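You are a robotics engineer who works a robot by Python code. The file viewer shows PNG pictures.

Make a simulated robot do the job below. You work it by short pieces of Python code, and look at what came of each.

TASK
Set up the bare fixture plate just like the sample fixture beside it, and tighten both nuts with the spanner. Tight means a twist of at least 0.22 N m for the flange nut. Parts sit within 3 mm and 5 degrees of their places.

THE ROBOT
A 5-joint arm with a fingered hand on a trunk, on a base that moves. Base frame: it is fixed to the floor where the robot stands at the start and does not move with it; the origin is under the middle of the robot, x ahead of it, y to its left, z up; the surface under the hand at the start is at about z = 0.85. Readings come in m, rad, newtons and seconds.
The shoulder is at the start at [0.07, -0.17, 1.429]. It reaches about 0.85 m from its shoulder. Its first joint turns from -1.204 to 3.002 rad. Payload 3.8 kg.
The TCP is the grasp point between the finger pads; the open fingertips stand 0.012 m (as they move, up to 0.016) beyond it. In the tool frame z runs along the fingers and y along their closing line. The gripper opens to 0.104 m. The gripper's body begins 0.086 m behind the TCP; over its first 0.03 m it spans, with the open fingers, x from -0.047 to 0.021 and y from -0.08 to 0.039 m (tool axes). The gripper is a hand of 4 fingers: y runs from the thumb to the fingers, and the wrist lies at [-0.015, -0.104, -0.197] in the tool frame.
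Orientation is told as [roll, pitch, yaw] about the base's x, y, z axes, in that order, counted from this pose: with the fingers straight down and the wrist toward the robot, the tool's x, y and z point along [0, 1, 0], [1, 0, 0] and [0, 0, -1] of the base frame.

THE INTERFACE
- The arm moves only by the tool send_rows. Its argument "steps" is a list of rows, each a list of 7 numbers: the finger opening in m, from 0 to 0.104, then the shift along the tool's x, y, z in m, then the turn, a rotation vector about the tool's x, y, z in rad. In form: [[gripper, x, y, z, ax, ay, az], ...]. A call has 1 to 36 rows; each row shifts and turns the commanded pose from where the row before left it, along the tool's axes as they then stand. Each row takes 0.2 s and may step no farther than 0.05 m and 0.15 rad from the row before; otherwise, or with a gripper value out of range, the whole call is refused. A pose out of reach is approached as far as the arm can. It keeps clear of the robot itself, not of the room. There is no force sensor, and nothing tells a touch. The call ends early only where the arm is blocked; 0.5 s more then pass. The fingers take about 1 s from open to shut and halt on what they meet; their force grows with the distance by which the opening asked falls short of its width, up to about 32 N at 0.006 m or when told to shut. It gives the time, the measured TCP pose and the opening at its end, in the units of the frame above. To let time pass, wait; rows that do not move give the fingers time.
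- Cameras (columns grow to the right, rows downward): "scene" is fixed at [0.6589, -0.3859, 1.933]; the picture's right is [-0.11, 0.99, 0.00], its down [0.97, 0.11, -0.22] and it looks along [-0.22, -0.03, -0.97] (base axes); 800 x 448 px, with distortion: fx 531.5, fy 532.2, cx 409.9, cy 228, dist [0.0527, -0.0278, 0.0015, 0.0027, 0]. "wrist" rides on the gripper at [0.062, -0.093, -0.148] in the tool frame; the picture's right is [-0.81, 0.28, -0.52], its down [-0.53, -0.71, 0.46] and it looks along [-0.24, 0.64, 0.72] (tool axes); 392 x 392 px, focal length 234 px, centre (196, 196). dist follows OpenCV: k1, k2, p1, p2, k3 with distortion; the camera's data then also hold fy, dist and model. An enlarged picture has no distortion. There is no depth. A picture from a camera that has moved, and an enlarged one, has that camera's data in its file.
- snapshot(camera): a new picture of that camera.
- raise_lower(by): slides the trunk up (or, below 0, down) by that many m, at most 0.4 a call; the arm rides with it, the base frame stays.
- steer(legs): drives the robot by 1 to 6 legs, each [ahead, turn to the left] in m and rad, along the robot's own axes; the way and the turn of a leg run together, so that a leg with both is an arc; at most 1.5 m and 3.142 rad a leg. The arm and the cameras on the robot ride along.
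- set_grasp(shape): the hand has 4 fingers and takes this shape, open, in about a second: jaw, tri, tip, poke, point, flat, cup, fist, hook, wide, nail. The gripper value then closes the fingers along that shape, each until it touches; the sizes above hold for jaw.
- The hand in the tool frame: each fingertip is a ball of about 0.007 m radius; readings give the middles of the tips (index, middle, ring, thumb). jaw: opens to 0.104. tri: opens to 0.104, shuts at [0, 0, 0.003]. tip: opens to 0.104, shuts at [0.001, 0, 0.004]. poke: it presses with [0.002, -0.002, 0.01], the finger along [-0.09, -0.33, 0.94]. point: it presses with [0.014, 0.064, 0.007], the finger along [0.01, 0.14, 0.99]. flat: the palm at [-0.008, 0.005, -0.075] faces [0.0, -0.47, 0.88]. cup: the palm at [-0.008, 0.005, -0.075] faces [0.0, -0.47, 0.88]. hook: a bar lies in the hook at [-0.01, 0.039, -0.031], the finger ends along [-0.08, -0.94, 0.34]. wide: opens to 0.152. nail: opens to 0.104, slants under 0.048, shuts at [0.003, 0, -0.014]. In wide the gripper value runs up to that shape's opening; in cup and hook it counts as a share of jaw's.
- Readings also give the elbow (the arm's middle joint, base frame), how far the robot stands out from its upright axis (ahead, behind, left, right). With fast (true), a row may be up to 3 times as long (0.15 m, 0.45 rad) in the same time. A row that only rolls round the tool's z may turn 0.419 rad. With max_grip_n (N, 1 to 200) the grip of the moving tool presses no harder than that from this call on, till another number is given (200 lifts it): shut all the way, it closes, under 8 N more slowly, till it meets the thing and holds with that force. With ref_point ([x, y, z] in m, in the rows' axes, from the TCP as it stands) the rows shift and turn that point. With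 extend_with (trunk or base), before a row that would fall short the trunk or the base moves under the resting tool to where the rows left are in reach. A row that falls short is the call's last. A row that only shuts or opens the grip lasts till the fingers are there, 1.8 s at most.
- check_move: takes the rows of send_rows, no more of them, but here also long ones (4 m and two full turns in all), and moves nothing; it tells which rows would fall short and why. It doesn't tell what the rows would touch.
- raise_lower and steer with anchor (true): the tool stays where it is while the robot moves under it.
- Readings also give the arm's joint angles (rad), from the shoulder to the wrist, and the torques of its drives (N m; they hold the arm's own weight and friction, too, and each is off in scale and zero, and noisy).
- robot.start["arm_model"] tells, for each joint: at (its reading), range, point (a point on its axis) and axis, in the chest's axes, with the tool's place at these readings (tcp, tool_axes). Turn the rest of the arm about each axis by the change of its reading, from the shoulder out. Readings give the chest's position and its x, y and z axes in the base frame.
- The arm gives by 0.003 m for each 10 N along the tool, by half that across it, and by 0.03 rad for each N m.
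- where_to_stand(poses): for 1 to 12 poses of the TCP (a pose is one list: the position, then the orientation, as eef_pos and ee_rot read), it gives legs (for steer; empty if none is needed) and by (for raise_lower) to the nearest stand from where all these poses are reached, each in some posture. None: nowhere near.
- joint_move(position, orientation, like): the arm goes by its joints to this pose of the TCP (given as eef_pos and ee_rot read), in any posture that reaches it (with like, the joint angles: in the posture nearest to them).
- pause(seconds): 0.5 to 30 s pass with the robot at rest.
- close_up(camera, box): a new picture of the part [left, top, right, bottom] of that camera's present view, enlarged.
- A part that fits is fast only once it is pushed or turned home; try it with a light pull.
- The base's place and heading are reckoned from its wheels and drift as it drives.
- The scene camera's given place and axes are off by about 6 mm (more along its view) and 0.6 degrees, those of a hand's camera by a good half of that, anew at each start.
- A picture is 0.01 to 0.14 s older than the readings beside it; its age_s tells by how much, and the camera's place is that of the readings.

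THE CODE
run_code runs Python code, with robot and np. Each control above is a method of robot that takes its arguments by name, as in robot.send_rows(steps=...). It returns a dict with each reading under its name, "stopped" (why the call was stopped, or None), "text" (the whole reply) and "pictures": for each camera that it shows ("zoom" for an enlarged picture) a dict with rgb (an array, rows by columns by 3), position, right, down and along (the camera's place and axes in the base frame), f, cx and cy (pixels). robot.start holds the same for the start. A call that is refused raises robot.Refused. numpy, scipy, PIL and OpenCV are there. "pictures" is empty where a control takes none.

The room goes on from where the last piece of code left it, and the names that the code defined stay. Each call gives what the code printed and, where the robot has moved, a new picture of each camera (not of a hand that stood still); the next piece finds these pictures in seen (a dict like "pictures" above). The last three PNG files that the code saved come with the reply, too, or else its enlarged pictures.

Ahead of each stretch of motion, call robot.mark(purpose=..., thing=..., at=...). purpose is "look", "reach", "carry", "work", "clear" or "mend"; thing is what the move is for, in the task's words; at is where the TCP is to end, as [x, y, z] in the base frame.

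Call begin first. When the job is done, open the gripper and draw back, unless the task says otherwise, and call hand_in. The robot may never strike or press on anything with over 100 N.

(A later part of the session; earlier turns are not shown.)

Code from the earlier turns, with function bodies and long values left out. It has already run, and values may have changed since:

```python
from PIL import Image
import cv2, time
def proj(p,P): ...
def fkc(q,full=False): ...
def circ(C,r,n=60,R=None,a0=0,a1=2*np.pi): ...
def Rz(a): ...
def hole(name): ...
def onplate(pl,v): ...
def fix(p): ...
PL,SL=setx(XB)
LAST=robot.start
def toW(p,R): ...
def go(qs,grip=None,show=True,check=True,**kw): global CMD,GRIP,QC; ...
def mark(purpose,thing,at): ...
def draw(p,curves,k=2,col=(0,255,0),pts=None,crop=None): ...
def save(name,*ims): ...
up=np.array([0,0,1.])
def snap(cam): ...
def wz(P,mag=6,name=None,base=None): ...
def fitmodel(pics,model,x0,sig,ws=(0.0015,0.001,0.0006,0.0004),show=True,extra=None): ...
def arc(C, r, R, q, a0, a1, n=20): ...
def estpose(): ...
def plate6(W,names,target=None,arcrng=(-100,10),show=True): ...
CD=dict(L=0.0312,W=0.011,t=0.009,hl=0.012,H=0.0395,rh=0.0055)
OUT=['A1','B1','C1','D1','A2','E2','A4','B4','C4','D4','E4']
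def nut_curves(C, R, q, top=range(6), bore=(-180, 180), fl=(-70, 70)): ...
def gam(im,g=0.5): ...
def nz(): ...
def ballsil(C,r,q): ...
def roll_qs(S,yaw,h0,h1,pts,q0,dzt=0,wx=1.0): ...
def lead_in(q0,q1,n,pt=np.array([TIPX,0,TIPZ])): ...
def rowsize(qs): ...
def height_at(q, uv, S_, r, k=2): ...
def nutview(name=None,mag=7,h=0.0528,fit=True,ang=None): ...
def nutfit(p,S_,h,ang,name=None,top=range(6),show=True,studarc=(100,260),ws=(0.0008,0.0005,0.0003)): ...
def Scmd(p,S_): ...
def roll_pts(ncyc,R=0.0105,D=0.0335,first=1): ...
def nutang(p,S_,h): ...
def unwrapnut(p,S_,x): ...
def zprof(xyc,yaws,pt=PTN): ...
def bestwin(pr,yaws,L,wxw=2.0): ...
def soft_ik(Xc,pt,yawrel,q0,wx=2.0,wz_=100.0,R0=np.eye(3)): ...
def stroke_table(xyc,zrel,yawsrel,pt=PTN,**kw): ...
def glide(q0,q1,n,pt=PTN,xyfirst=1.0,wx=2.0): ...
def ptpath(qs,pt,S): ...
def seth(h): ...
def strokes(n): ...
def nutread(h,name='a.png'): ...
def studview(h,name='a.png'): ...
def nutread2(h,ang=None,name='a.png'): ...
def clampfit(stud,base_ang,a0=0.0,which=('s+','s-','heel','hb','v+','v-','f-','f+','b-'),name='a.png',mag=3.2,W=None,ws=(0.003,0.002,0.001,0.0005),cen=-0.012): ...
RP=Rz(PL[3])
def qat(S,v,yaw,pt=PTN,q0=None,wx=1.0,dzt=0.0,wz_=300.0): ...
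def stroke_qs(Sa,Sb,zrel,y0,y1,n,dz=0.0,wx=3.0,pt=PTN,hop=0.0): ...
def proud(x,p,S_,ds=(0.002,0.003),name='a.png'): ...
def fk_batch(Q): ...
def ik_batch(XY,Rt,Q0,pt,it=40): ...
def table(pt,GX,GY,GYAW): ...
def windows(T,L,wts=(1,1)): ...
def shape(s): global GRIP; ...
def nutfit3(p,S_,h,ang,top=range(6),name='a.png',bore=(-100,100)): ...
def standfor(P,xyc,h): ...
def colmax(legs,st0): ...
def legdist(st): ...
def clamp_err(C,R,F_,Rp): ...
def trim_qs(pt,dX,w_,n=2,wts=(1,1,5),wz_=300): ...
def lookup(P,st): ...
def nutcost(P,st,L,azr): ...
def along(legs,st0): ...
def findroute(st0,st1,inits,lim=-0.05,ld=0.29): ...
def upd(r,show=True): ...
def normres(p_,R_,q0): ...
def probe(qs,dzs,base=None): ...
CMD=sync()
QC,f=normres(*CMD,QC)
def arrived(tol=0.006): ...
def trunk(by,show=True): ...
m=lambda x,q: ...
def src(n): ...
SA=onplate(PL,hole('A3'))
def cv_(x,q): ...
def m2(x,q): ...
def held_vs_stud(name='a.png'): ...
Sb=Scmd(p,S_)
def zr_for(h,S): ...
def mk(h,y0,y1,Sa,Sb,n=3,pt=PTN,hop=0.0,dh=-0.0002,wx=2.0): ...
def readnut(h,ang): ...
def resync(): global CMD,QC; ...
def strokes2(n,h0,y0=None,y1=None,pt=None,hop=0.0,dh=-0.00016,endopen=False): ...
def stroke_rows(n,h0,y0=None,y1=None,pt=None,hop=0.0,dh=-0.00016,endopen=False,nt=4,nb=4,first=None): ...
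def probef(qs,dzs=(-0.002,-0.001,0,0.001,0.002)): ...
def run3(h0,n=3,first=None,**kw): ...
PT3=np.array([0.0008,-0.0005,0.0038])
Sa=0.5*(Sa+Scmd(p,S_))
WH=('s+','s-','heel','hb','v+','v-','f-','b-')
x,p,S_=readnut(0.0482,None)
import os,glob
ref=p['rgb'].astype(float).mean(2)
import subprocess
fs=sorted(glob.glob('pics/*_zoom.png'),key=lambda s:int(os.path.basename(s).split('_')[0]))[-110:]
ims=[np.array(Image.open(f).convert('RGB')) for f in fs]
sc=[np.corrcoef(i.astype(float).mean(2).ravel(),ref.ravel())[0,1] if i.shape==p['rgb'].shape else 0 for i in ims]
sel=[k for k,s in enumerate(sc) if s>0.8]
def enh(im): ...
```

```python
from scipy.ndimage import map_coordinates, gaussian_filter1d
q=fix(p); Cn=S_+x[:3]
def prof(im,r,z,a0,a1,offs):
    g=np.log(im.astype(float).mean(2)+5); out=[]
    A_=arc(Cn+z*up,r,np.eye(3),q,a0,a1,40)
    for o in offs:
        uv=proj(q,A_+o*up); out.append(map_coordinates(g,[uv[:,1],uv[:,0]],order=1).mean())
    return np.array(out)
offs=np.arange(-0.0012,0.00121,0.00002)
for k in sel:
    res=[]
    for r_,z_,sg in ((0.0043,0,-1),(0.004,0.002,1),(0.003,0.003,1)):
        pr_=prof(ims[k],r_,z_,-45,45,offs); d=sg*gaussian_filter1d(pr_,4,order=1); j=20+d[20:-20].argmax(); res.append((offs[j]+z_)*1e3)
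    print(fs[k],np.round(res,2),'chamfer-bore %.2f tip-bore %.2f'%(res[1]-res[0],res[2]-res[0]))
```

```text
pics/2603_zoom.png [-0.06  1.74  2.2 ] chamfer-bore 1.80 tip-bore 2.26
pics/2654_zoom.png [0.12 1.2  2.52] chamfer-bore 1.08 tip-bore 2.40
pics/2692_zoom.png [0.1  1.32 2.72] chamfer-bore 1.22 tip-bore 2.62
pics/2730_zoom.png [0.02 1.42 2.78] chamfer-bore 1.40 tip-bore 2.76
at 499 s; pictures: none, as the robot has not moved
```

```python
def proudmm(p,S_,x):
    global q,Cn
    q=fix(p); Cn=S_+x[:3]; res=[]
    for r_,z_,sg in ((0.0043,0,-1),(0.004,0.0014,1),(0.003,0.0028,1)):
        pr_=prof(p['rgb'],r_,z_,-45,45,offs); d=sg*gaussian_filter1d(pr_,4,order=1); j=35+d[35:-35].argmax(); res.append((offs[j]+z_)*1e3)
    print('chamfer-bore %.2f tip-bore %.2f'%(res[1]-res[0],res[2]-res[0]))
run3(0.0473,n=1,pt=PT3,dh=-0.0001,hop=0.002)
x,p,S_=readnut(0.0481,None); proudmm(p,S_,x)
xc=clampfit('A3',-np.pi/2,0.03,which=WH,name='b.png')
```

```text
t 502.7 stop None pos [ 0.4726 -0.2174  0.9217] rpy [  -1.09   -2.35 -172.96] open 0.0236 err mm [-0.2 -0.9  0.9] deg [0.08 0.44 0.03] tq [12.71  4.78 -2.74  0.74  0.11]
by plate: top 48.14 side [0.05 0.09] angle 51.8
Scmd-Sa [0.6 1.1 0.3] nut top in tool [-0.3 -1.7  3.2] nutang 50.0
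chamfer-bore 1.46 tip-bore 2.82
clamp offset mm [ 0.47  0.53 -0.32] turn deg 3.22
at 503 s; pictures: scene, wrist, a.png, b.png
```

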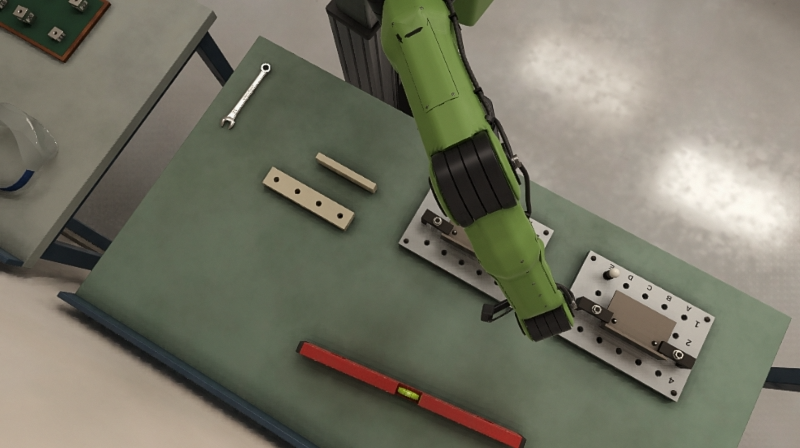

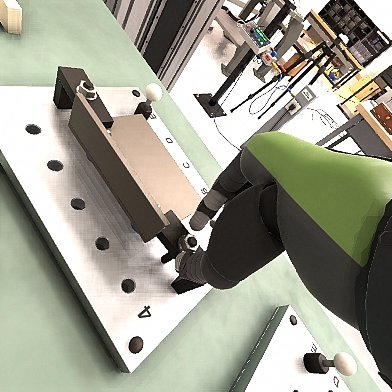

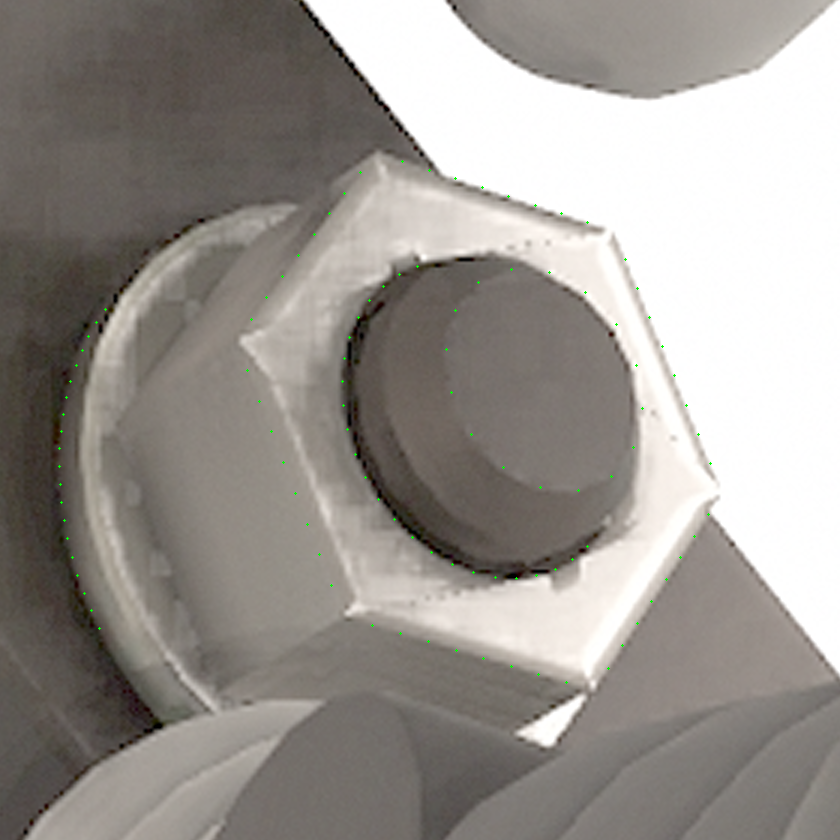

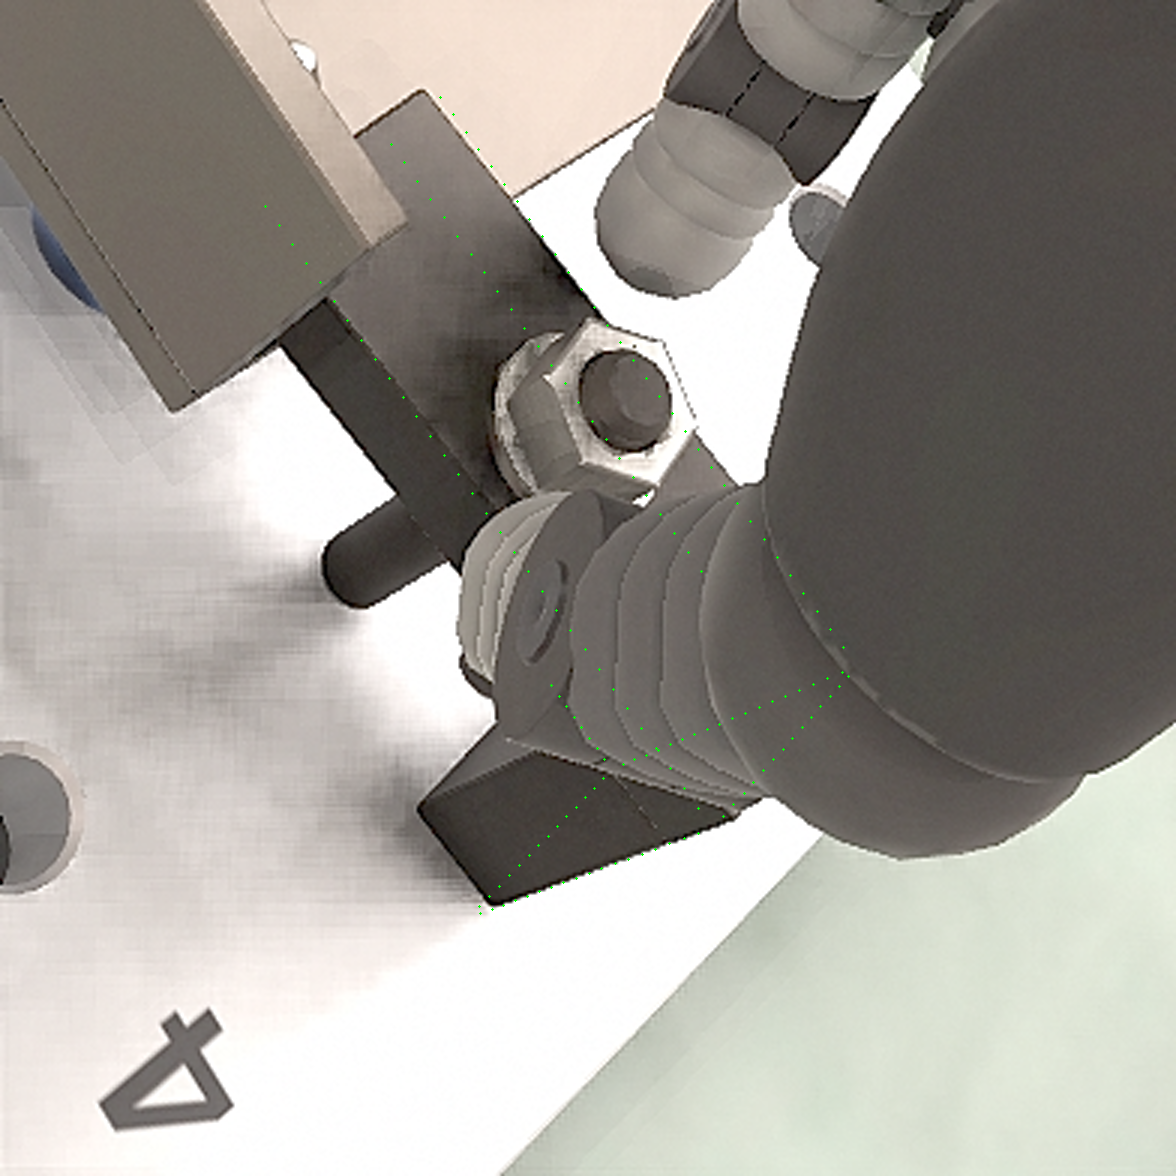

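```python
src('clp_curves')
xc=clampfit('A3',-np.pi/2,0.09,which=('s+','s-','hb','v+','f-','b-'),name='b.png',ws=(0.001,0.0007,0.0005))
W=snap('wrist'); F_,Rp=plate6(W,OUT,show=False); SE=F_('E3'); pE=wz(SE+0.046*up,10,base=W)
xE=nutfit3(pE,SE,0.0481,31,name='a.png'); proudmm(pE,SE,xE)
```

```text
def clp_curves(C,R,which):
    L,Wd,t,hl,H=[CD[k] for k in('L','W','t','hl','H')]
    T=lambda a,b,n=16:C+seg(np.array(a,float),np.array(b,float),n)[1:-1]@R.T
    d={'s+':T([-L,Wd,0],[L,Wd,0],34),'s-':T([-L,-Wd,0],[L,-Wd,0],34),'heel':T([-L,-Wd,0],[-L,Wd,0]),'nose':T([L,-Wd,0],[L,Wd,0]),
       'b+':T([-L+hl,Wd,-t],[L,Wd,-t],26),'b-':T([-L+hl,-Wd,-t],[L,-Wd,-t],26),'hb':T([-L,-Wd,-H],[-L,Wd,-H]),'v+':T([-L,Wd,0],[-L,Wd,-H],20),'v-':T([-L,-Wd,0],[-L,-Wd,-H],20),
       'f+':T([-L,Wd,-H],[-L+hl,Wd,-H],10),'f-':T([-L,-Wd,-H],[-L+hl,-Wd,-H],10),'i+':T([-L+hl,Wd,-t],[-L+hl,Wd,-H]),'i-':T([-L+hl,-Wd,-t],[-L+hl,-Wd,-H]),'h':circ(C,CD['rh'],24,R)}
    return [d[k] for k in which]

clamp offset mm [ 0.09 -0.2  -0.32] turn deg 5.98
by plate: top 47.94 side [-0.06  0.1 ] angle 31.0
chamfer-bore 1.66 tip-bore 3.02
at 503 s; pictures: b.png, a.png
```

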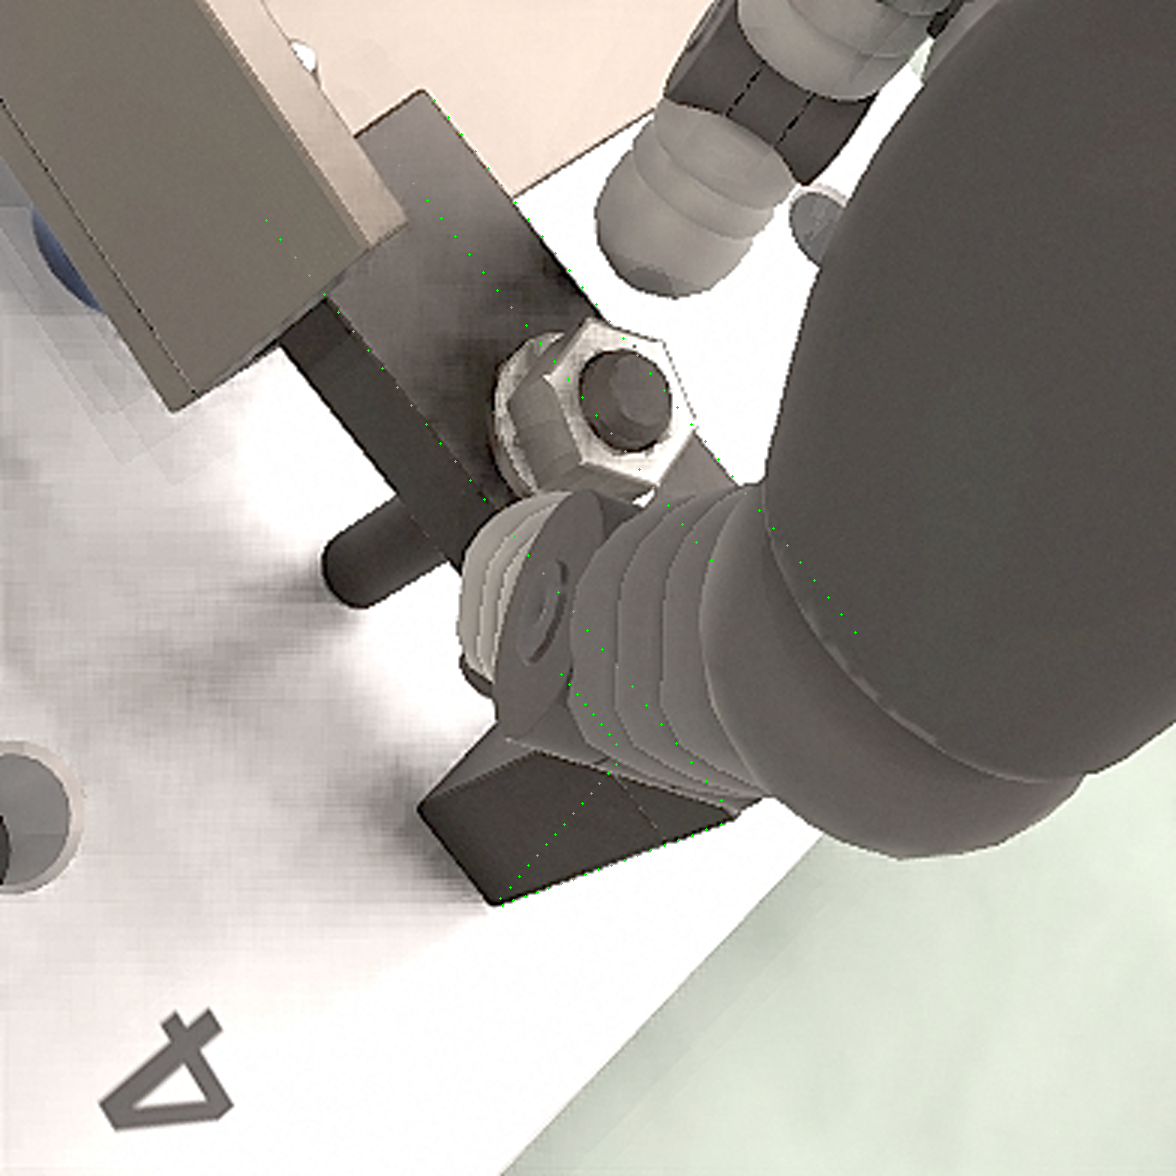

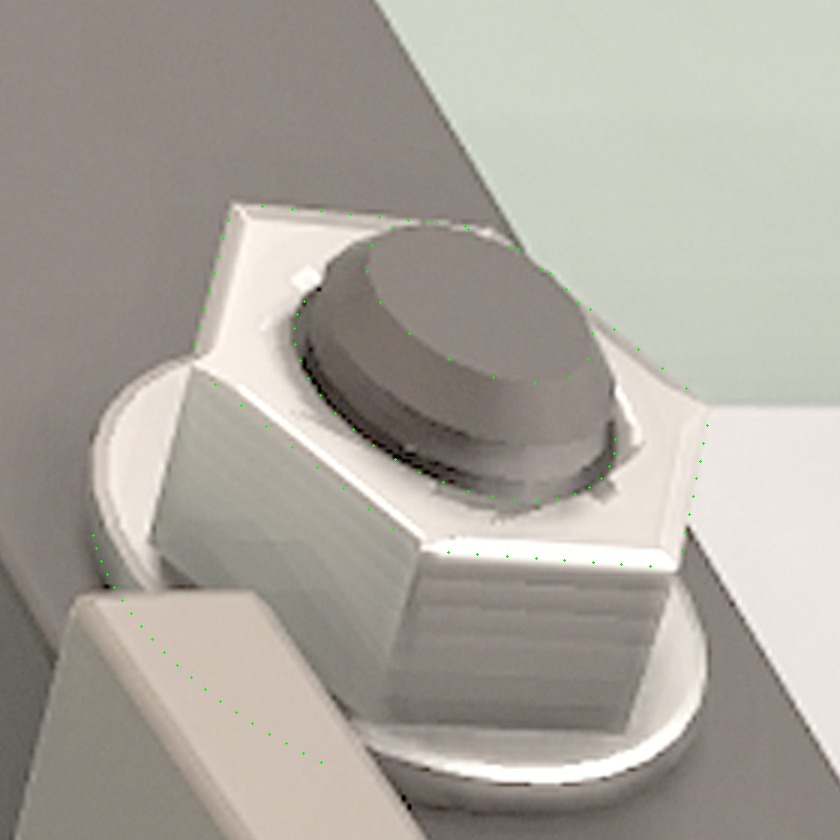

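```python
print(CD)
p,pe,S_=studview(0.0481); Sn=Scmd(p,S_); print(Sn)
PI=np.array([0.0,0.0236,0.003])
P,R=toW(*CMD); print('index now (at 0.034)',RP.T@(P+R@PI-Sn)*1e3)
way=[([-0.0235,-0.002,0.048],184),([-0.025,0.012,0.045],180),([-0.025,0.024,0.040],177),([-0.0245,0.027,0.037],176),([-0.0175,0.027,0.037],176)]
qw=[];q_=QC
for v_,y_ in way:
    q_,w_,d_=qat(Sn,v_,y_,pt=PI,q0=q_,wx=1.0); qw.append(q_); Pq,Rq=toW(*fkc(q_)); print(w_.round(1),d_.round(2),q_.round(2),'thumb',(RP.T@(Pq+Rq@[0,-0.025,0.003]-Sn)*1e3).round(1))
print(rowsize(qw),probef(qw))
```

```text
{'L': np.float64(0.03152011185785903), 'W': np.float64(0.010801397059799387), 't': np.float64(0.009736845259354051), 'hl': np.float64(0.011304986395381383), 'H': np.float64(0.04002425151651803), 'rh': np.float64(0.0052855326725724594)}
[ 0.4739 -0.216   0.87  ]
index now (at 0.034) [-21.6998 -12.8918  49.2324]
[ 1.2  0.1 -0. ] [-0. -0.  0.] [-1.05  2.52  1.45  1.12  0.52] thumb [19.7 20.3 49. ]
[ 5.4  0.3 -0. ] [-0. -0.  0.] [-1.03  2.54  1.48  1.02  0.6 ] thumb [19.4 31.2 49.6]
[ 9.  -1.1 -0. ] [-0. -0.  0.] [-1.01  2.55  1.52  0.92  0.64] thumb [20.  40.6 47.6]
[10.1 -1.6 -0. ] [-0. -0.  0.] [-1.01  2.55  1.53  0.88  0.65] thumb [20.7 42.7 45.5]
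[ 9.4 -0.3 -0. ] [-0. -0.  0.] [-1.03  2.55  1.48  0.93  0.66] thumb [27.8 42.8 45. ]
(np.float64(0.0125), np.float64(0.101)) ['-2:ok', '-1:ok', '0:ok', '1:ok', '2:ok']
at 503 s; pictures: scene, wrist, 2819_zoom.png, 2820_zoom.png, 2821_zoom.png
```

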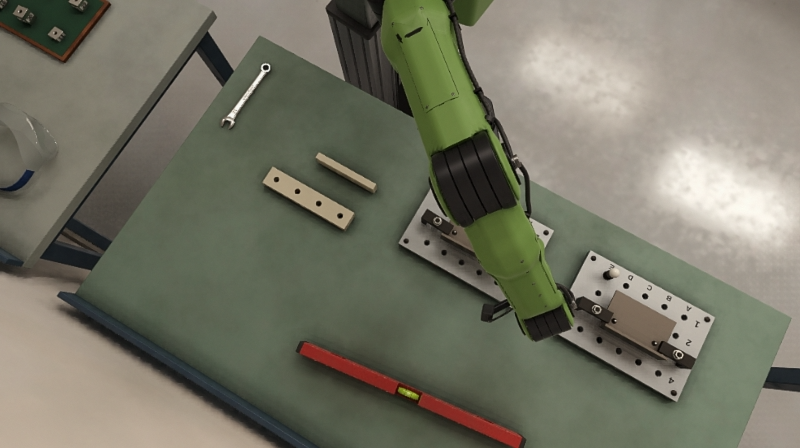

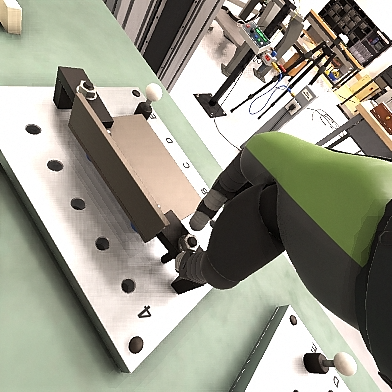

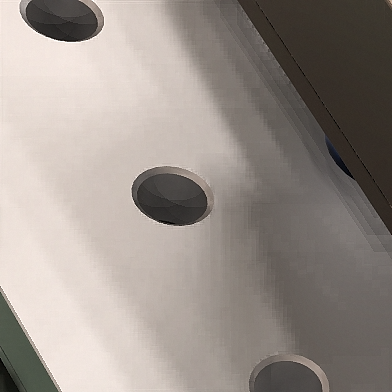

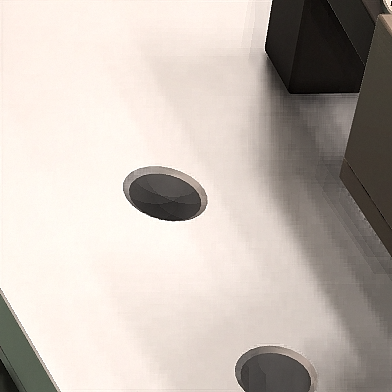

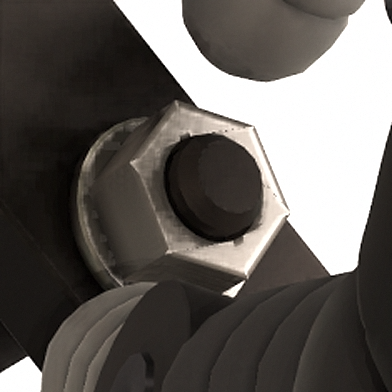

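```python
mark('mend','clamp at A3',[0.495,-0.17,0.912])
way=[([-0.0225,-0.0100,0.0485],185),([-0.0245,0.002,0.047],180),([-0.0255,0.015,0.044],174),([-0.0255,0.024,0.040],169),([-0.0245,0.026,0.037],167)]
qw=[];q_=QC
for v_,y_ in way:
    q_,w_,d_=qat(Sn,v_,y_,pt=PI,q0=q_,wx=1.0); qw.append(q_); Pq,Rq=toW(*fkc(q_)); print(w_.round(1),d_.round(2),q_.round(2),'thumb',(RP.T@(Pq+Rq@[0,-0.025,0.003]-Sn)*1e3).round(1))
print(rowsize(qw)); pr=probef(qw); print(pr); assert all('ok' in s for s in pr)
go([QC]+qw,grip=0.034,fast=True); resync()
W=snap('wrist'); F_,Rp=plate6(W,OUT); S_=F_('A3'); P,R=estpose(); tips=np.array(LAST['fingertips'])@R.T+P
print(LAST['fingertips']); print((tips-S_)@Rp*1e3)
xc=clampfit('A3',-np.pi/2,0.1,which=('s+','s-','nose','b-'),name='b.png',ws=(0.001,0.0007,0.0005),W=W)
pz=wz(tips[0],4,base=W); pg=dict(pz); pg['rgb']=gam(pz['rgb'],0.6); q=fix(pz); vv=(tips[0]-q['position']); vv/=np.linalg.norm(vv); Rv=np.array([np.cross(vv,up)/np.linalg.norm(np.cross(vv,up)),np.cross(vv,np.cross(vv,up))/np.linalg.norm(np.cross(vv,up)),vv]).T
save('a.png',draw(pg,[circ(tips[0],0.007,30,Rv)]))
```

```text
[-0.9 -0.1  0. ] [ 0.  0. -0.] [-1.06  2.5   1.44  1.16  0.49] thumb [20.3 13.  47.7]
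[ 2.9  0.1 -0. ] [-0. -0.  0.] [-1.03  2.51  1.48  1.06  0.58] thumb [20.1 21.2 49.5]
[ 6.9 -0.2 -0. ] [-0. -0.  0.] [-1.    2.51  1.53  0.94  0.68] thumb [20.6 29.3 49.9]
[ 9.7 -0.7 -0. ] [-0. -0.  0.] [-0.99  2.51  1.56  0.85  0.76] thumb [21.3 34.2 48.2]
[10.5 -0.9 -0. ] [-0. -0.  0.] [-0.99  2.51  1.57  0.82  0.79] thumb [22.5 34.5 45.9]
(np.float64(0.0107), np.float64(0.126))
['-2:ok', '-1:ok', '0:ok', '1:ok', '2:ok']
t 504.3 stop None pos [ 0.485  -0.1874  0.9147] rpy [ -0.63  10.83 166.92] open 0.0343 err mm [1.2 0.2 0.4] deg [-0.3  -0.23 -0.04] tq [12.87  4.97 -2.36  0.37  0.01]
plate6 mm/mrad [ 1.54 -2.82  0.15 -0.09  0.14  2.42] ['A1', 'B1', 'C1', 'D1', 'A2', 'A4', 'C4'] rms 0.14
[[0.0001, 0.0227, 0.004], [-0.0088, -0.0035, -0.0474], [-0.0251, -0.0075, -0.0562], [-0.0005, -0.0243, 0.0031]]
[[-22.3008  27.467   36.1169]
 [ -7.9553  38.4774  91.62  ]
 [ -8.587   54.8205 101.1926]
 [ 22.8766  36.1029  45.8429]]
clamp offset mm [-0.15 -0.1  -0.16] turn deg 5.80
at 504 s; pictures: scene, wrist, b.png, a.png
```

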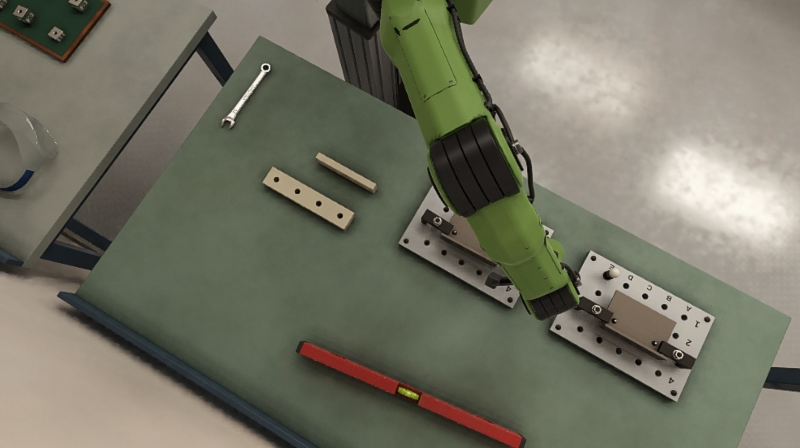

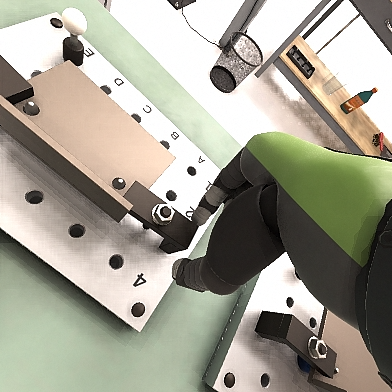

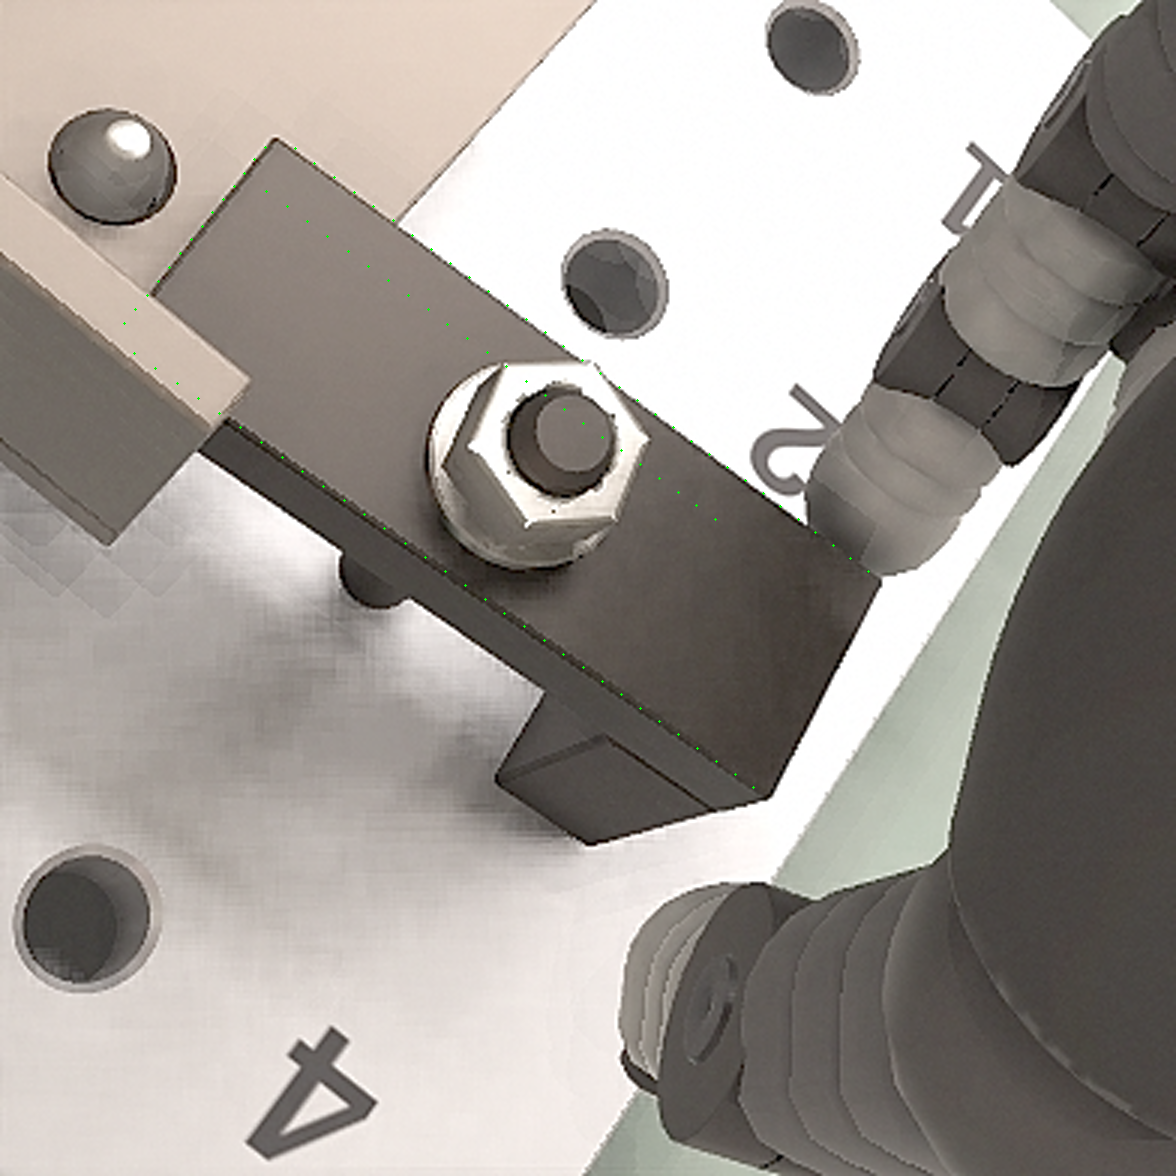

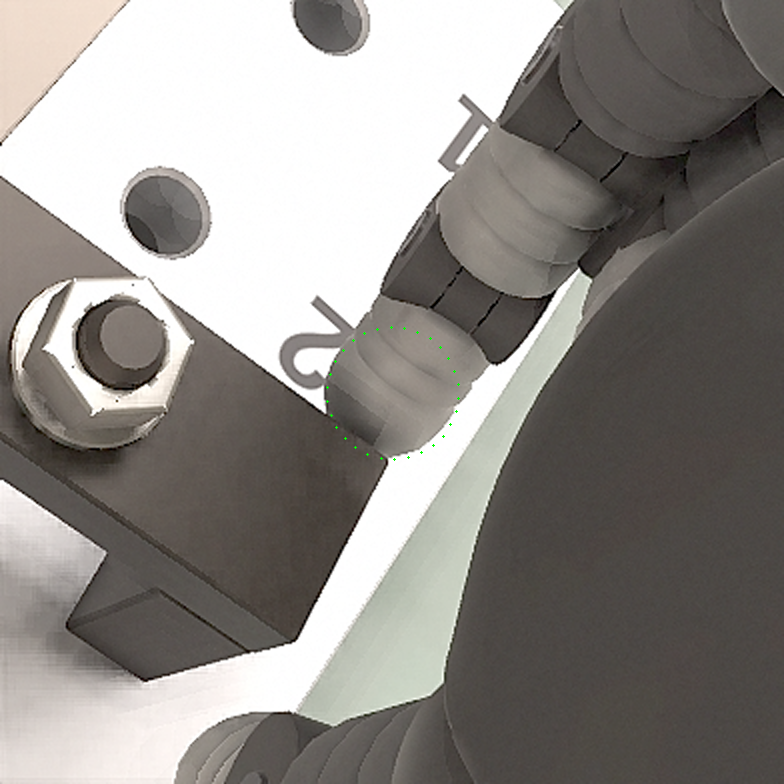

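```python
go(trim_qs(PI,RP@np.array([0.0052,0,0]),np.zeros(3),n=3),0.034); resync()
W=snap('wrist'); F_,Rp=plate6(W,OUT); S_=F_('A3'); P,R=estpose(); tips=np.array(LAST['fingertips'])@R.T+P; print(((tips-S_)@Rp*1e3)[0])
xc=clampfit('A3',-np.pi/2,0.02,which=('s+','s-','nose','heel','hb','v+','f+'),name='b.png',ws=(0.002,0.001,0.0007,0.0005),W=W)
```

```text
trim: left over deg [-0.44  0.04  0.  ] mm [ 0.  0. -0.]
t 505.4 stop None pos [ 0.4877 -0.1889  0.9145] rpy [ -0.97  10.03 166.81] open 0.0346 err mm [-0.6  0.9  0.6] deg [ 0.13  0.04 -0.1 ] tq [12.44  5.17 -2.64  0.32  0.09]
plate6 mm/mrad [ 1.56 -2.7   0.38 -0.14 -0.32 -0.06] ['A1', 'C1', 'D1', 'A2', 'A4', 'C4'] rms 0.2
[-18.4449  27.1667  35.6619]
clamp offset mm [-0.41  0.39 -0.44] turn deg 3.51
at 505 s; pictures: scene, wrist, b.png
```

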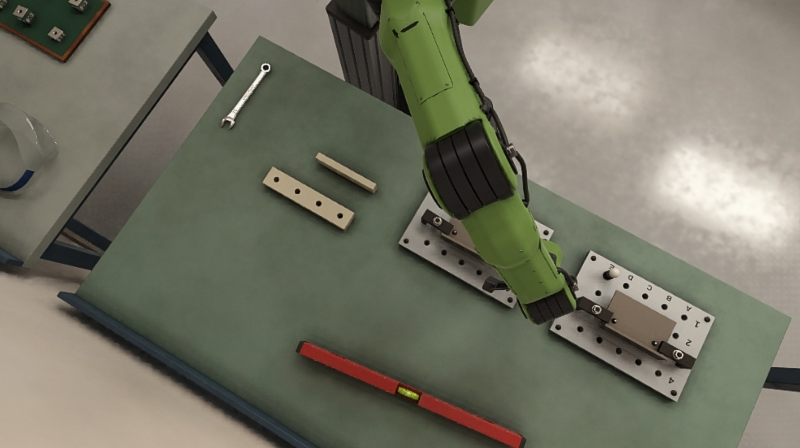

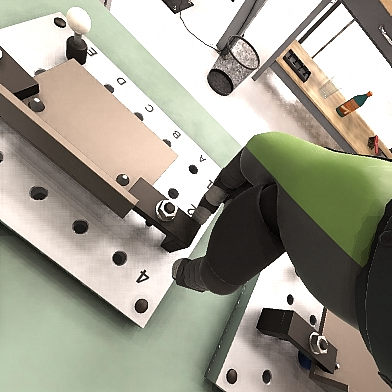

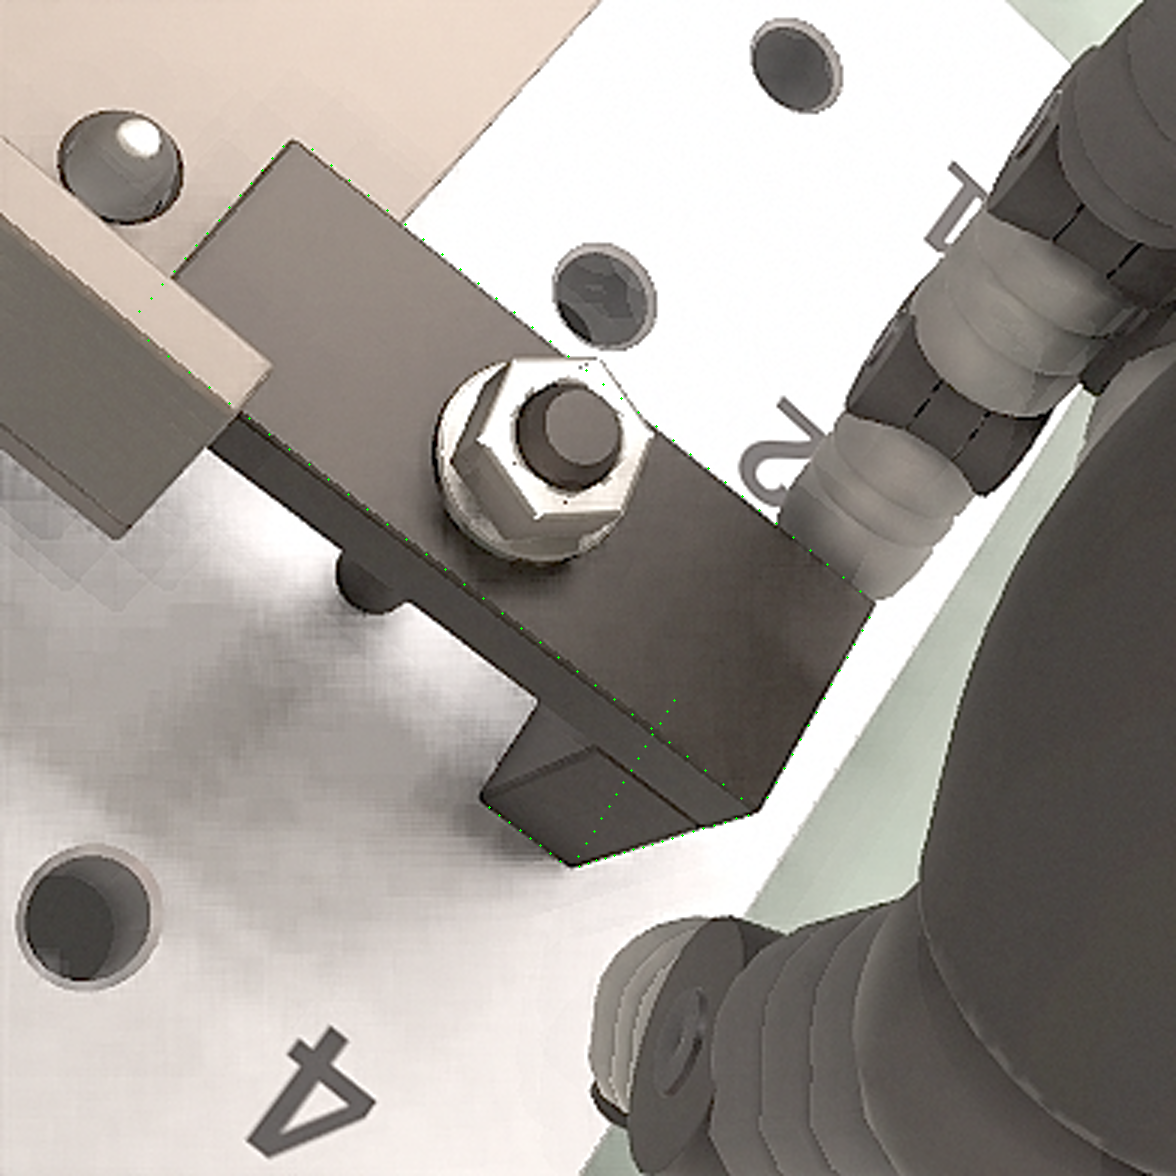

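```python
go(trim_qs(PI,RP@np.array([0.0023,0,0]),np.zeros(3),n=2),0.034); resync()
W=snap('wrist'); F_,Rp=plate6(W,OUT); S_=F_('A3'); P,R=estpose(); tips=np.array(LAST['fingertips'])@R.T+P; print(((tips-S_)@Rp*1e3)[0])
xc=clampfit('A3',-np.pi/2,0.0,which=('s+','s-','nose','heel','hb','v+','f+'),name='b.png',ws=(0.002,0.001,0.0007,0.0005),W=W)
pA=wz(S_+0.046*up,10,base=W); xA=nutfit3(pA,S_,0.0481,52,name='a.png'); proudmm(pA,S_,xA)
Ss=onplate(SL,hole('E3'))+(S_-SA); pS=wz(Ss+0.046*up,10,base=W); h_,a_=nutang(pS,Ss,0.048)
m=lambda x,q:nut_curves(Ss+x[:3],Rz(x[3]),q,bore=(-100,100),fl=(-70,-5)); pg=dict(pS); pg['rgb']=gam(pS['rgb'],0.6)
xS=fitmodel([pg],m,[0,0,0.048,a_],[.002,.002,.00001,.2],ws=(0.002,0.001,0.0006,0.0003),show=False); print(xS); proudmm(pS,Ss,xS); save('c.png',draw(pg,m(xS,fix(pS))+[circ(Ss+xS[:3]+0.003*up,0.003,16)]))
```

```text
trim: left over deg [-0.18  0.02  0.  ] mm [ 0.  0. -0.]
t 506.0 stop None pos [ 0.4899 -0.1909  0.9134] rpy [ -0.86  10.26 166.92] open 0.0349 err mm [-0.2 -0.2 -0.5] deg [-0.05 -0.35 -0.01] tq [12.99  4.57 -2.87  0.3   0.08]
plate6 mm/mrad [ 2.24 -2.69 -0.38 -0.72 -0.41  0.73] ['A1', 'D1', 'A2', 'A4', 'B4', 'C4'] rms 0.25
[-18.3767  25.5705  35.8883]
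clamp offset mm [-0.47  0.49 -0.43] turn deg 1.29
by plate: top 48.59 side [0.11 0.14] angle 51.8
chamfer-bore 1.52 tip-bore 2.84
[-0.0001  0.0005  0.048   0.6398]
chamfer-bore 1.28 tip-bore 2.64
at 506 s; pictures: scene, wrist, b.png, a.png, c.png
```

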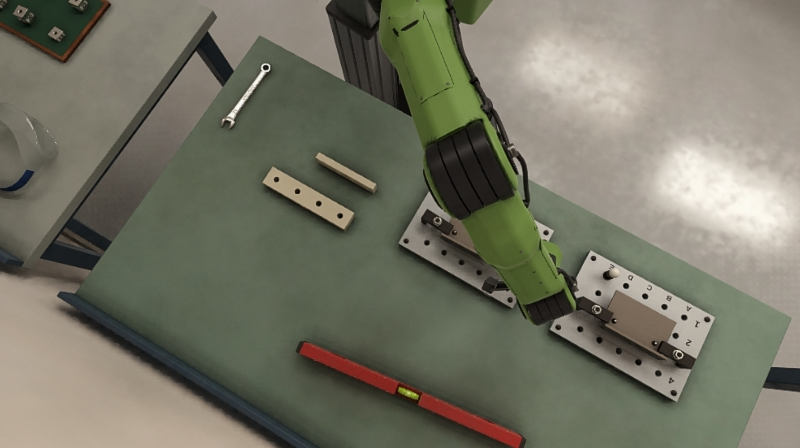

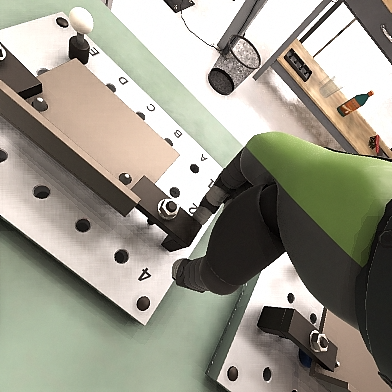

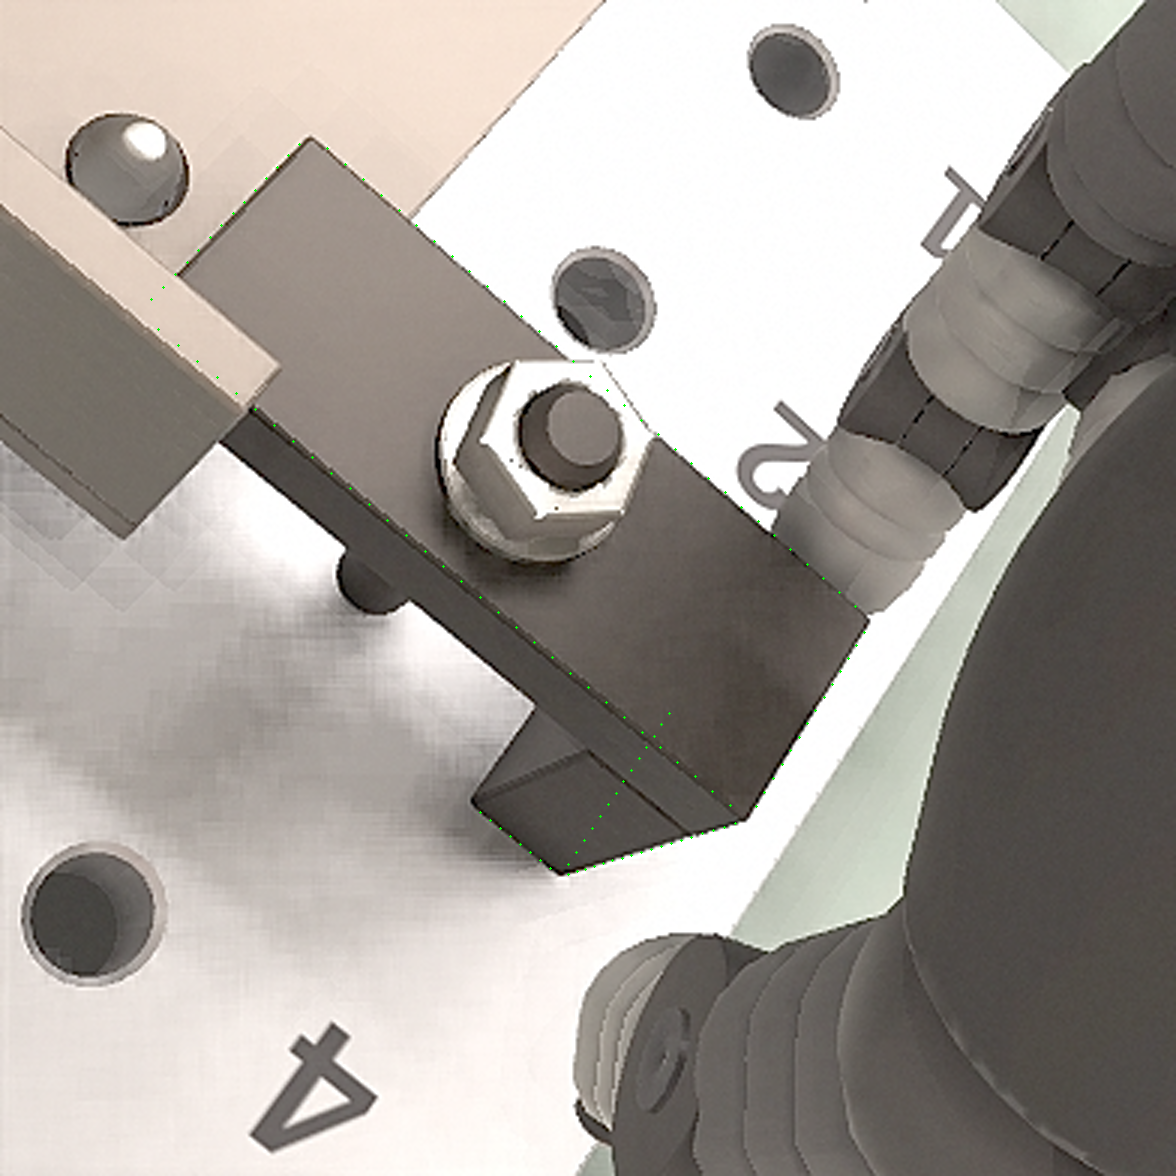

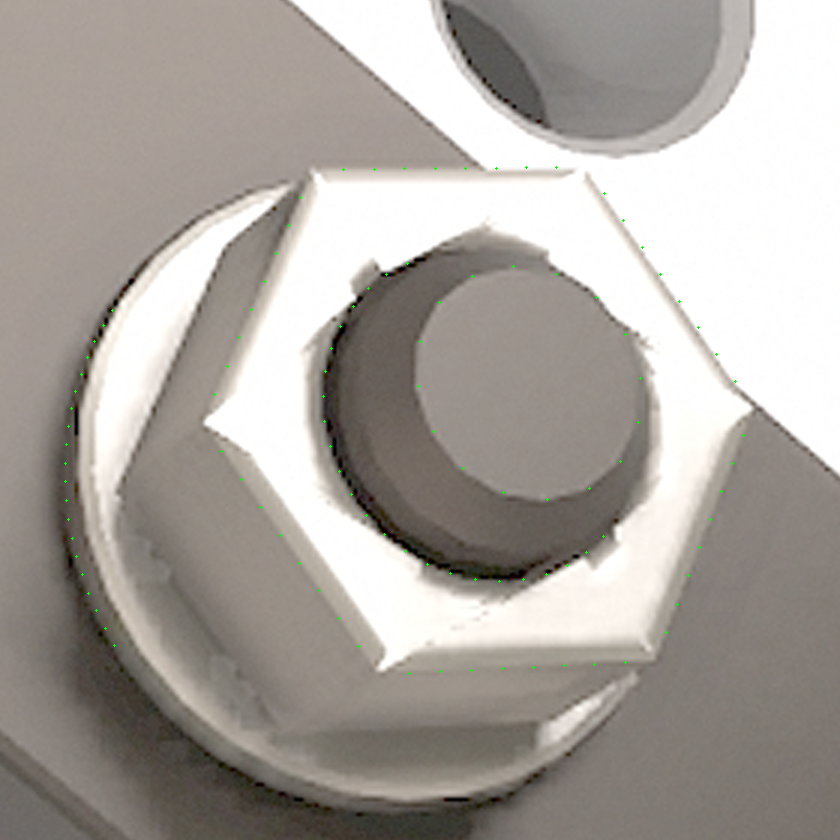

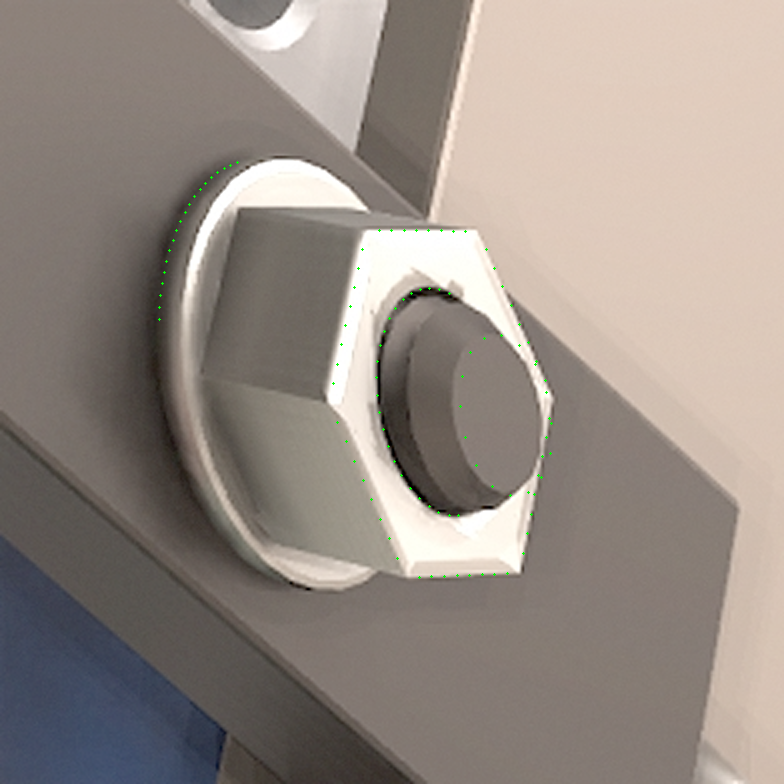

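```python
mark('work','second flange nut',[0.484,-0.198,0.922])
way=[([-0.0225,0.024,0.041],168),([-0.0245,0.014,0.046],174),([-0.024,0.002,0.049],180)]
qw=[];q_=QC
for v_,y_ in way:
    q_,w_,d_=qat(Sn,v_,y_,pt=PI,q0=q_,wx=1.0); qw.append(q_)
Sa=0.5*(Sa+Sn); print(Sa,Sb)
tw,info=mk(0.0477,185,133,Sa,Sb,n=4,pt=PT3,dh=-0.0005); print(info.round(1))
qs=qw+[tw[0]]; pr=probef(qs); print(pr,rowsize(qs))
go(qs,grip=0.034,fast=True); resync()
x,p,S_=readnut(0.0481,52)
```

```text
[ 0.4736 -0.2166  0.8699] [ 0.4729 -0.2171  0.8695]
[[185.   -1.3  -0.5  -0. ]
 [175.9   0.9  -0.2   0. ]
 [159.    1.5  -2.3   0. ]
 [142.1   0.1  -0.3   0. ]
 [133.   -0.6   2.4  -0. ]]
['-2:ok', '-1:ok', '0:ok', '1:ok', '2:ok'] (np.float64(0.0117), np.float64(0.123))
t 507.3 stop None pos [ 0.4733 -0.2157  0.9228] rpy [  -0.74   -1.2  -175.02] open 0.0341 err mm [0.2 0.1 1.4] deg [ 0.3  -0.06 -0.03] tq [12.84  5.19 -2.91  0.7   0.12]
by plate: top 48.31 side [0.03 0.06] angle 51.9
Scmd-Sa [ 0.3  0.7 -0.4] nut top in tool [-0.1 -0.8  3.6] nutang 52.0
at 507 s; pictures: scene, wrist, a.png
```

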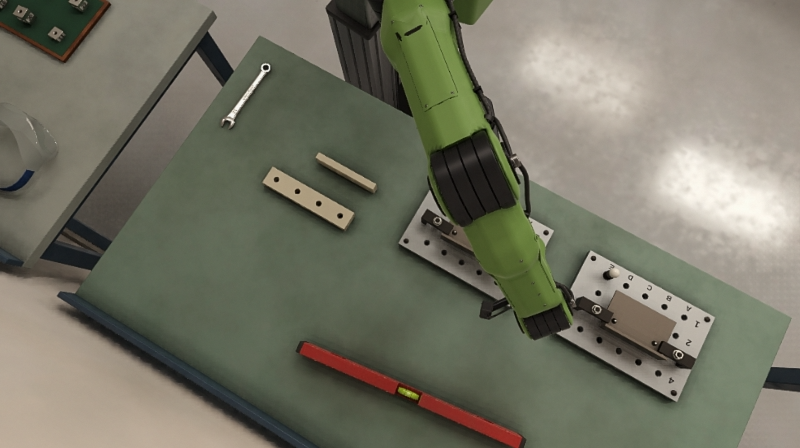

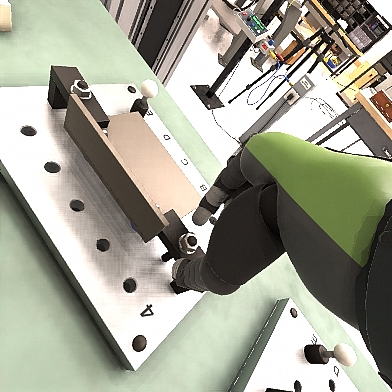

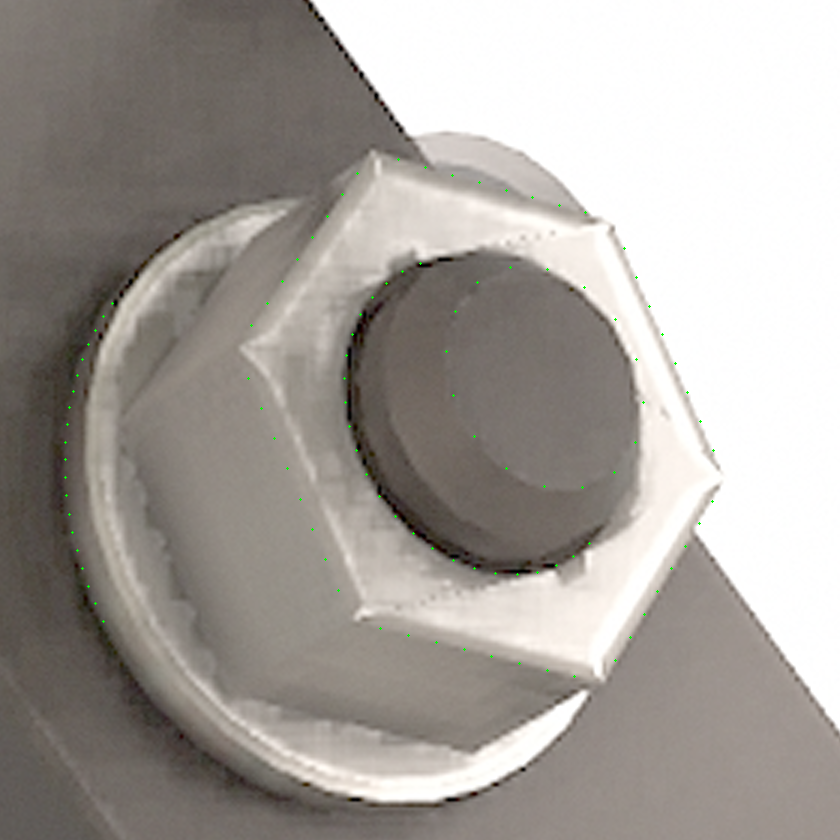

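```python
tw,info=mk(0.0471,185,135,Sa,Sb,n=4,pt=PT3,dh=0.0)
qs=[tw[0]]+tw+[tw[-1]]; pr=probef(qs); print(pr)
go(qs,grip=[0.026]+[0]*5+[0.021],fast=True); resync()
x,p,S_=readnut(0.0481,None); proudmm(p,S_,x)
xc=clampfit('A3',-np.pi/2,0.02,which=('s+','s-','nose','f+'),name='b.png',ws=(0.002,0.001,0.0007,0.0005))
```

```text
['-2:ok', '-1:ok', '0:ok', '1:ok', '2:ok']
t 511.0 stop None pos [ 0.4734 -0.2158  0.9197] rpy [  1.66  -0.57 135.06] open 0.0197 err mm [ 0.2  0.3 -0.7] deg [0.11 0.05 0.07] tq [10.04  7.96 -1.59  0.38  0.05]
by plate: top 48.21 side [0.05 0.01] angle 4.4
Scmd-Sa [-0.  -0.7 -0. ] nut top in tool [ 0.8 -0.9  2.4] nutang 4.0
chamfer-bore 1.66 tip-bore 3.02
clamp offset mm [-0.57  0.68 -0.05] turn deg 2.37
at 511 s; pictures: scene, wrist, a.png, b.png
```

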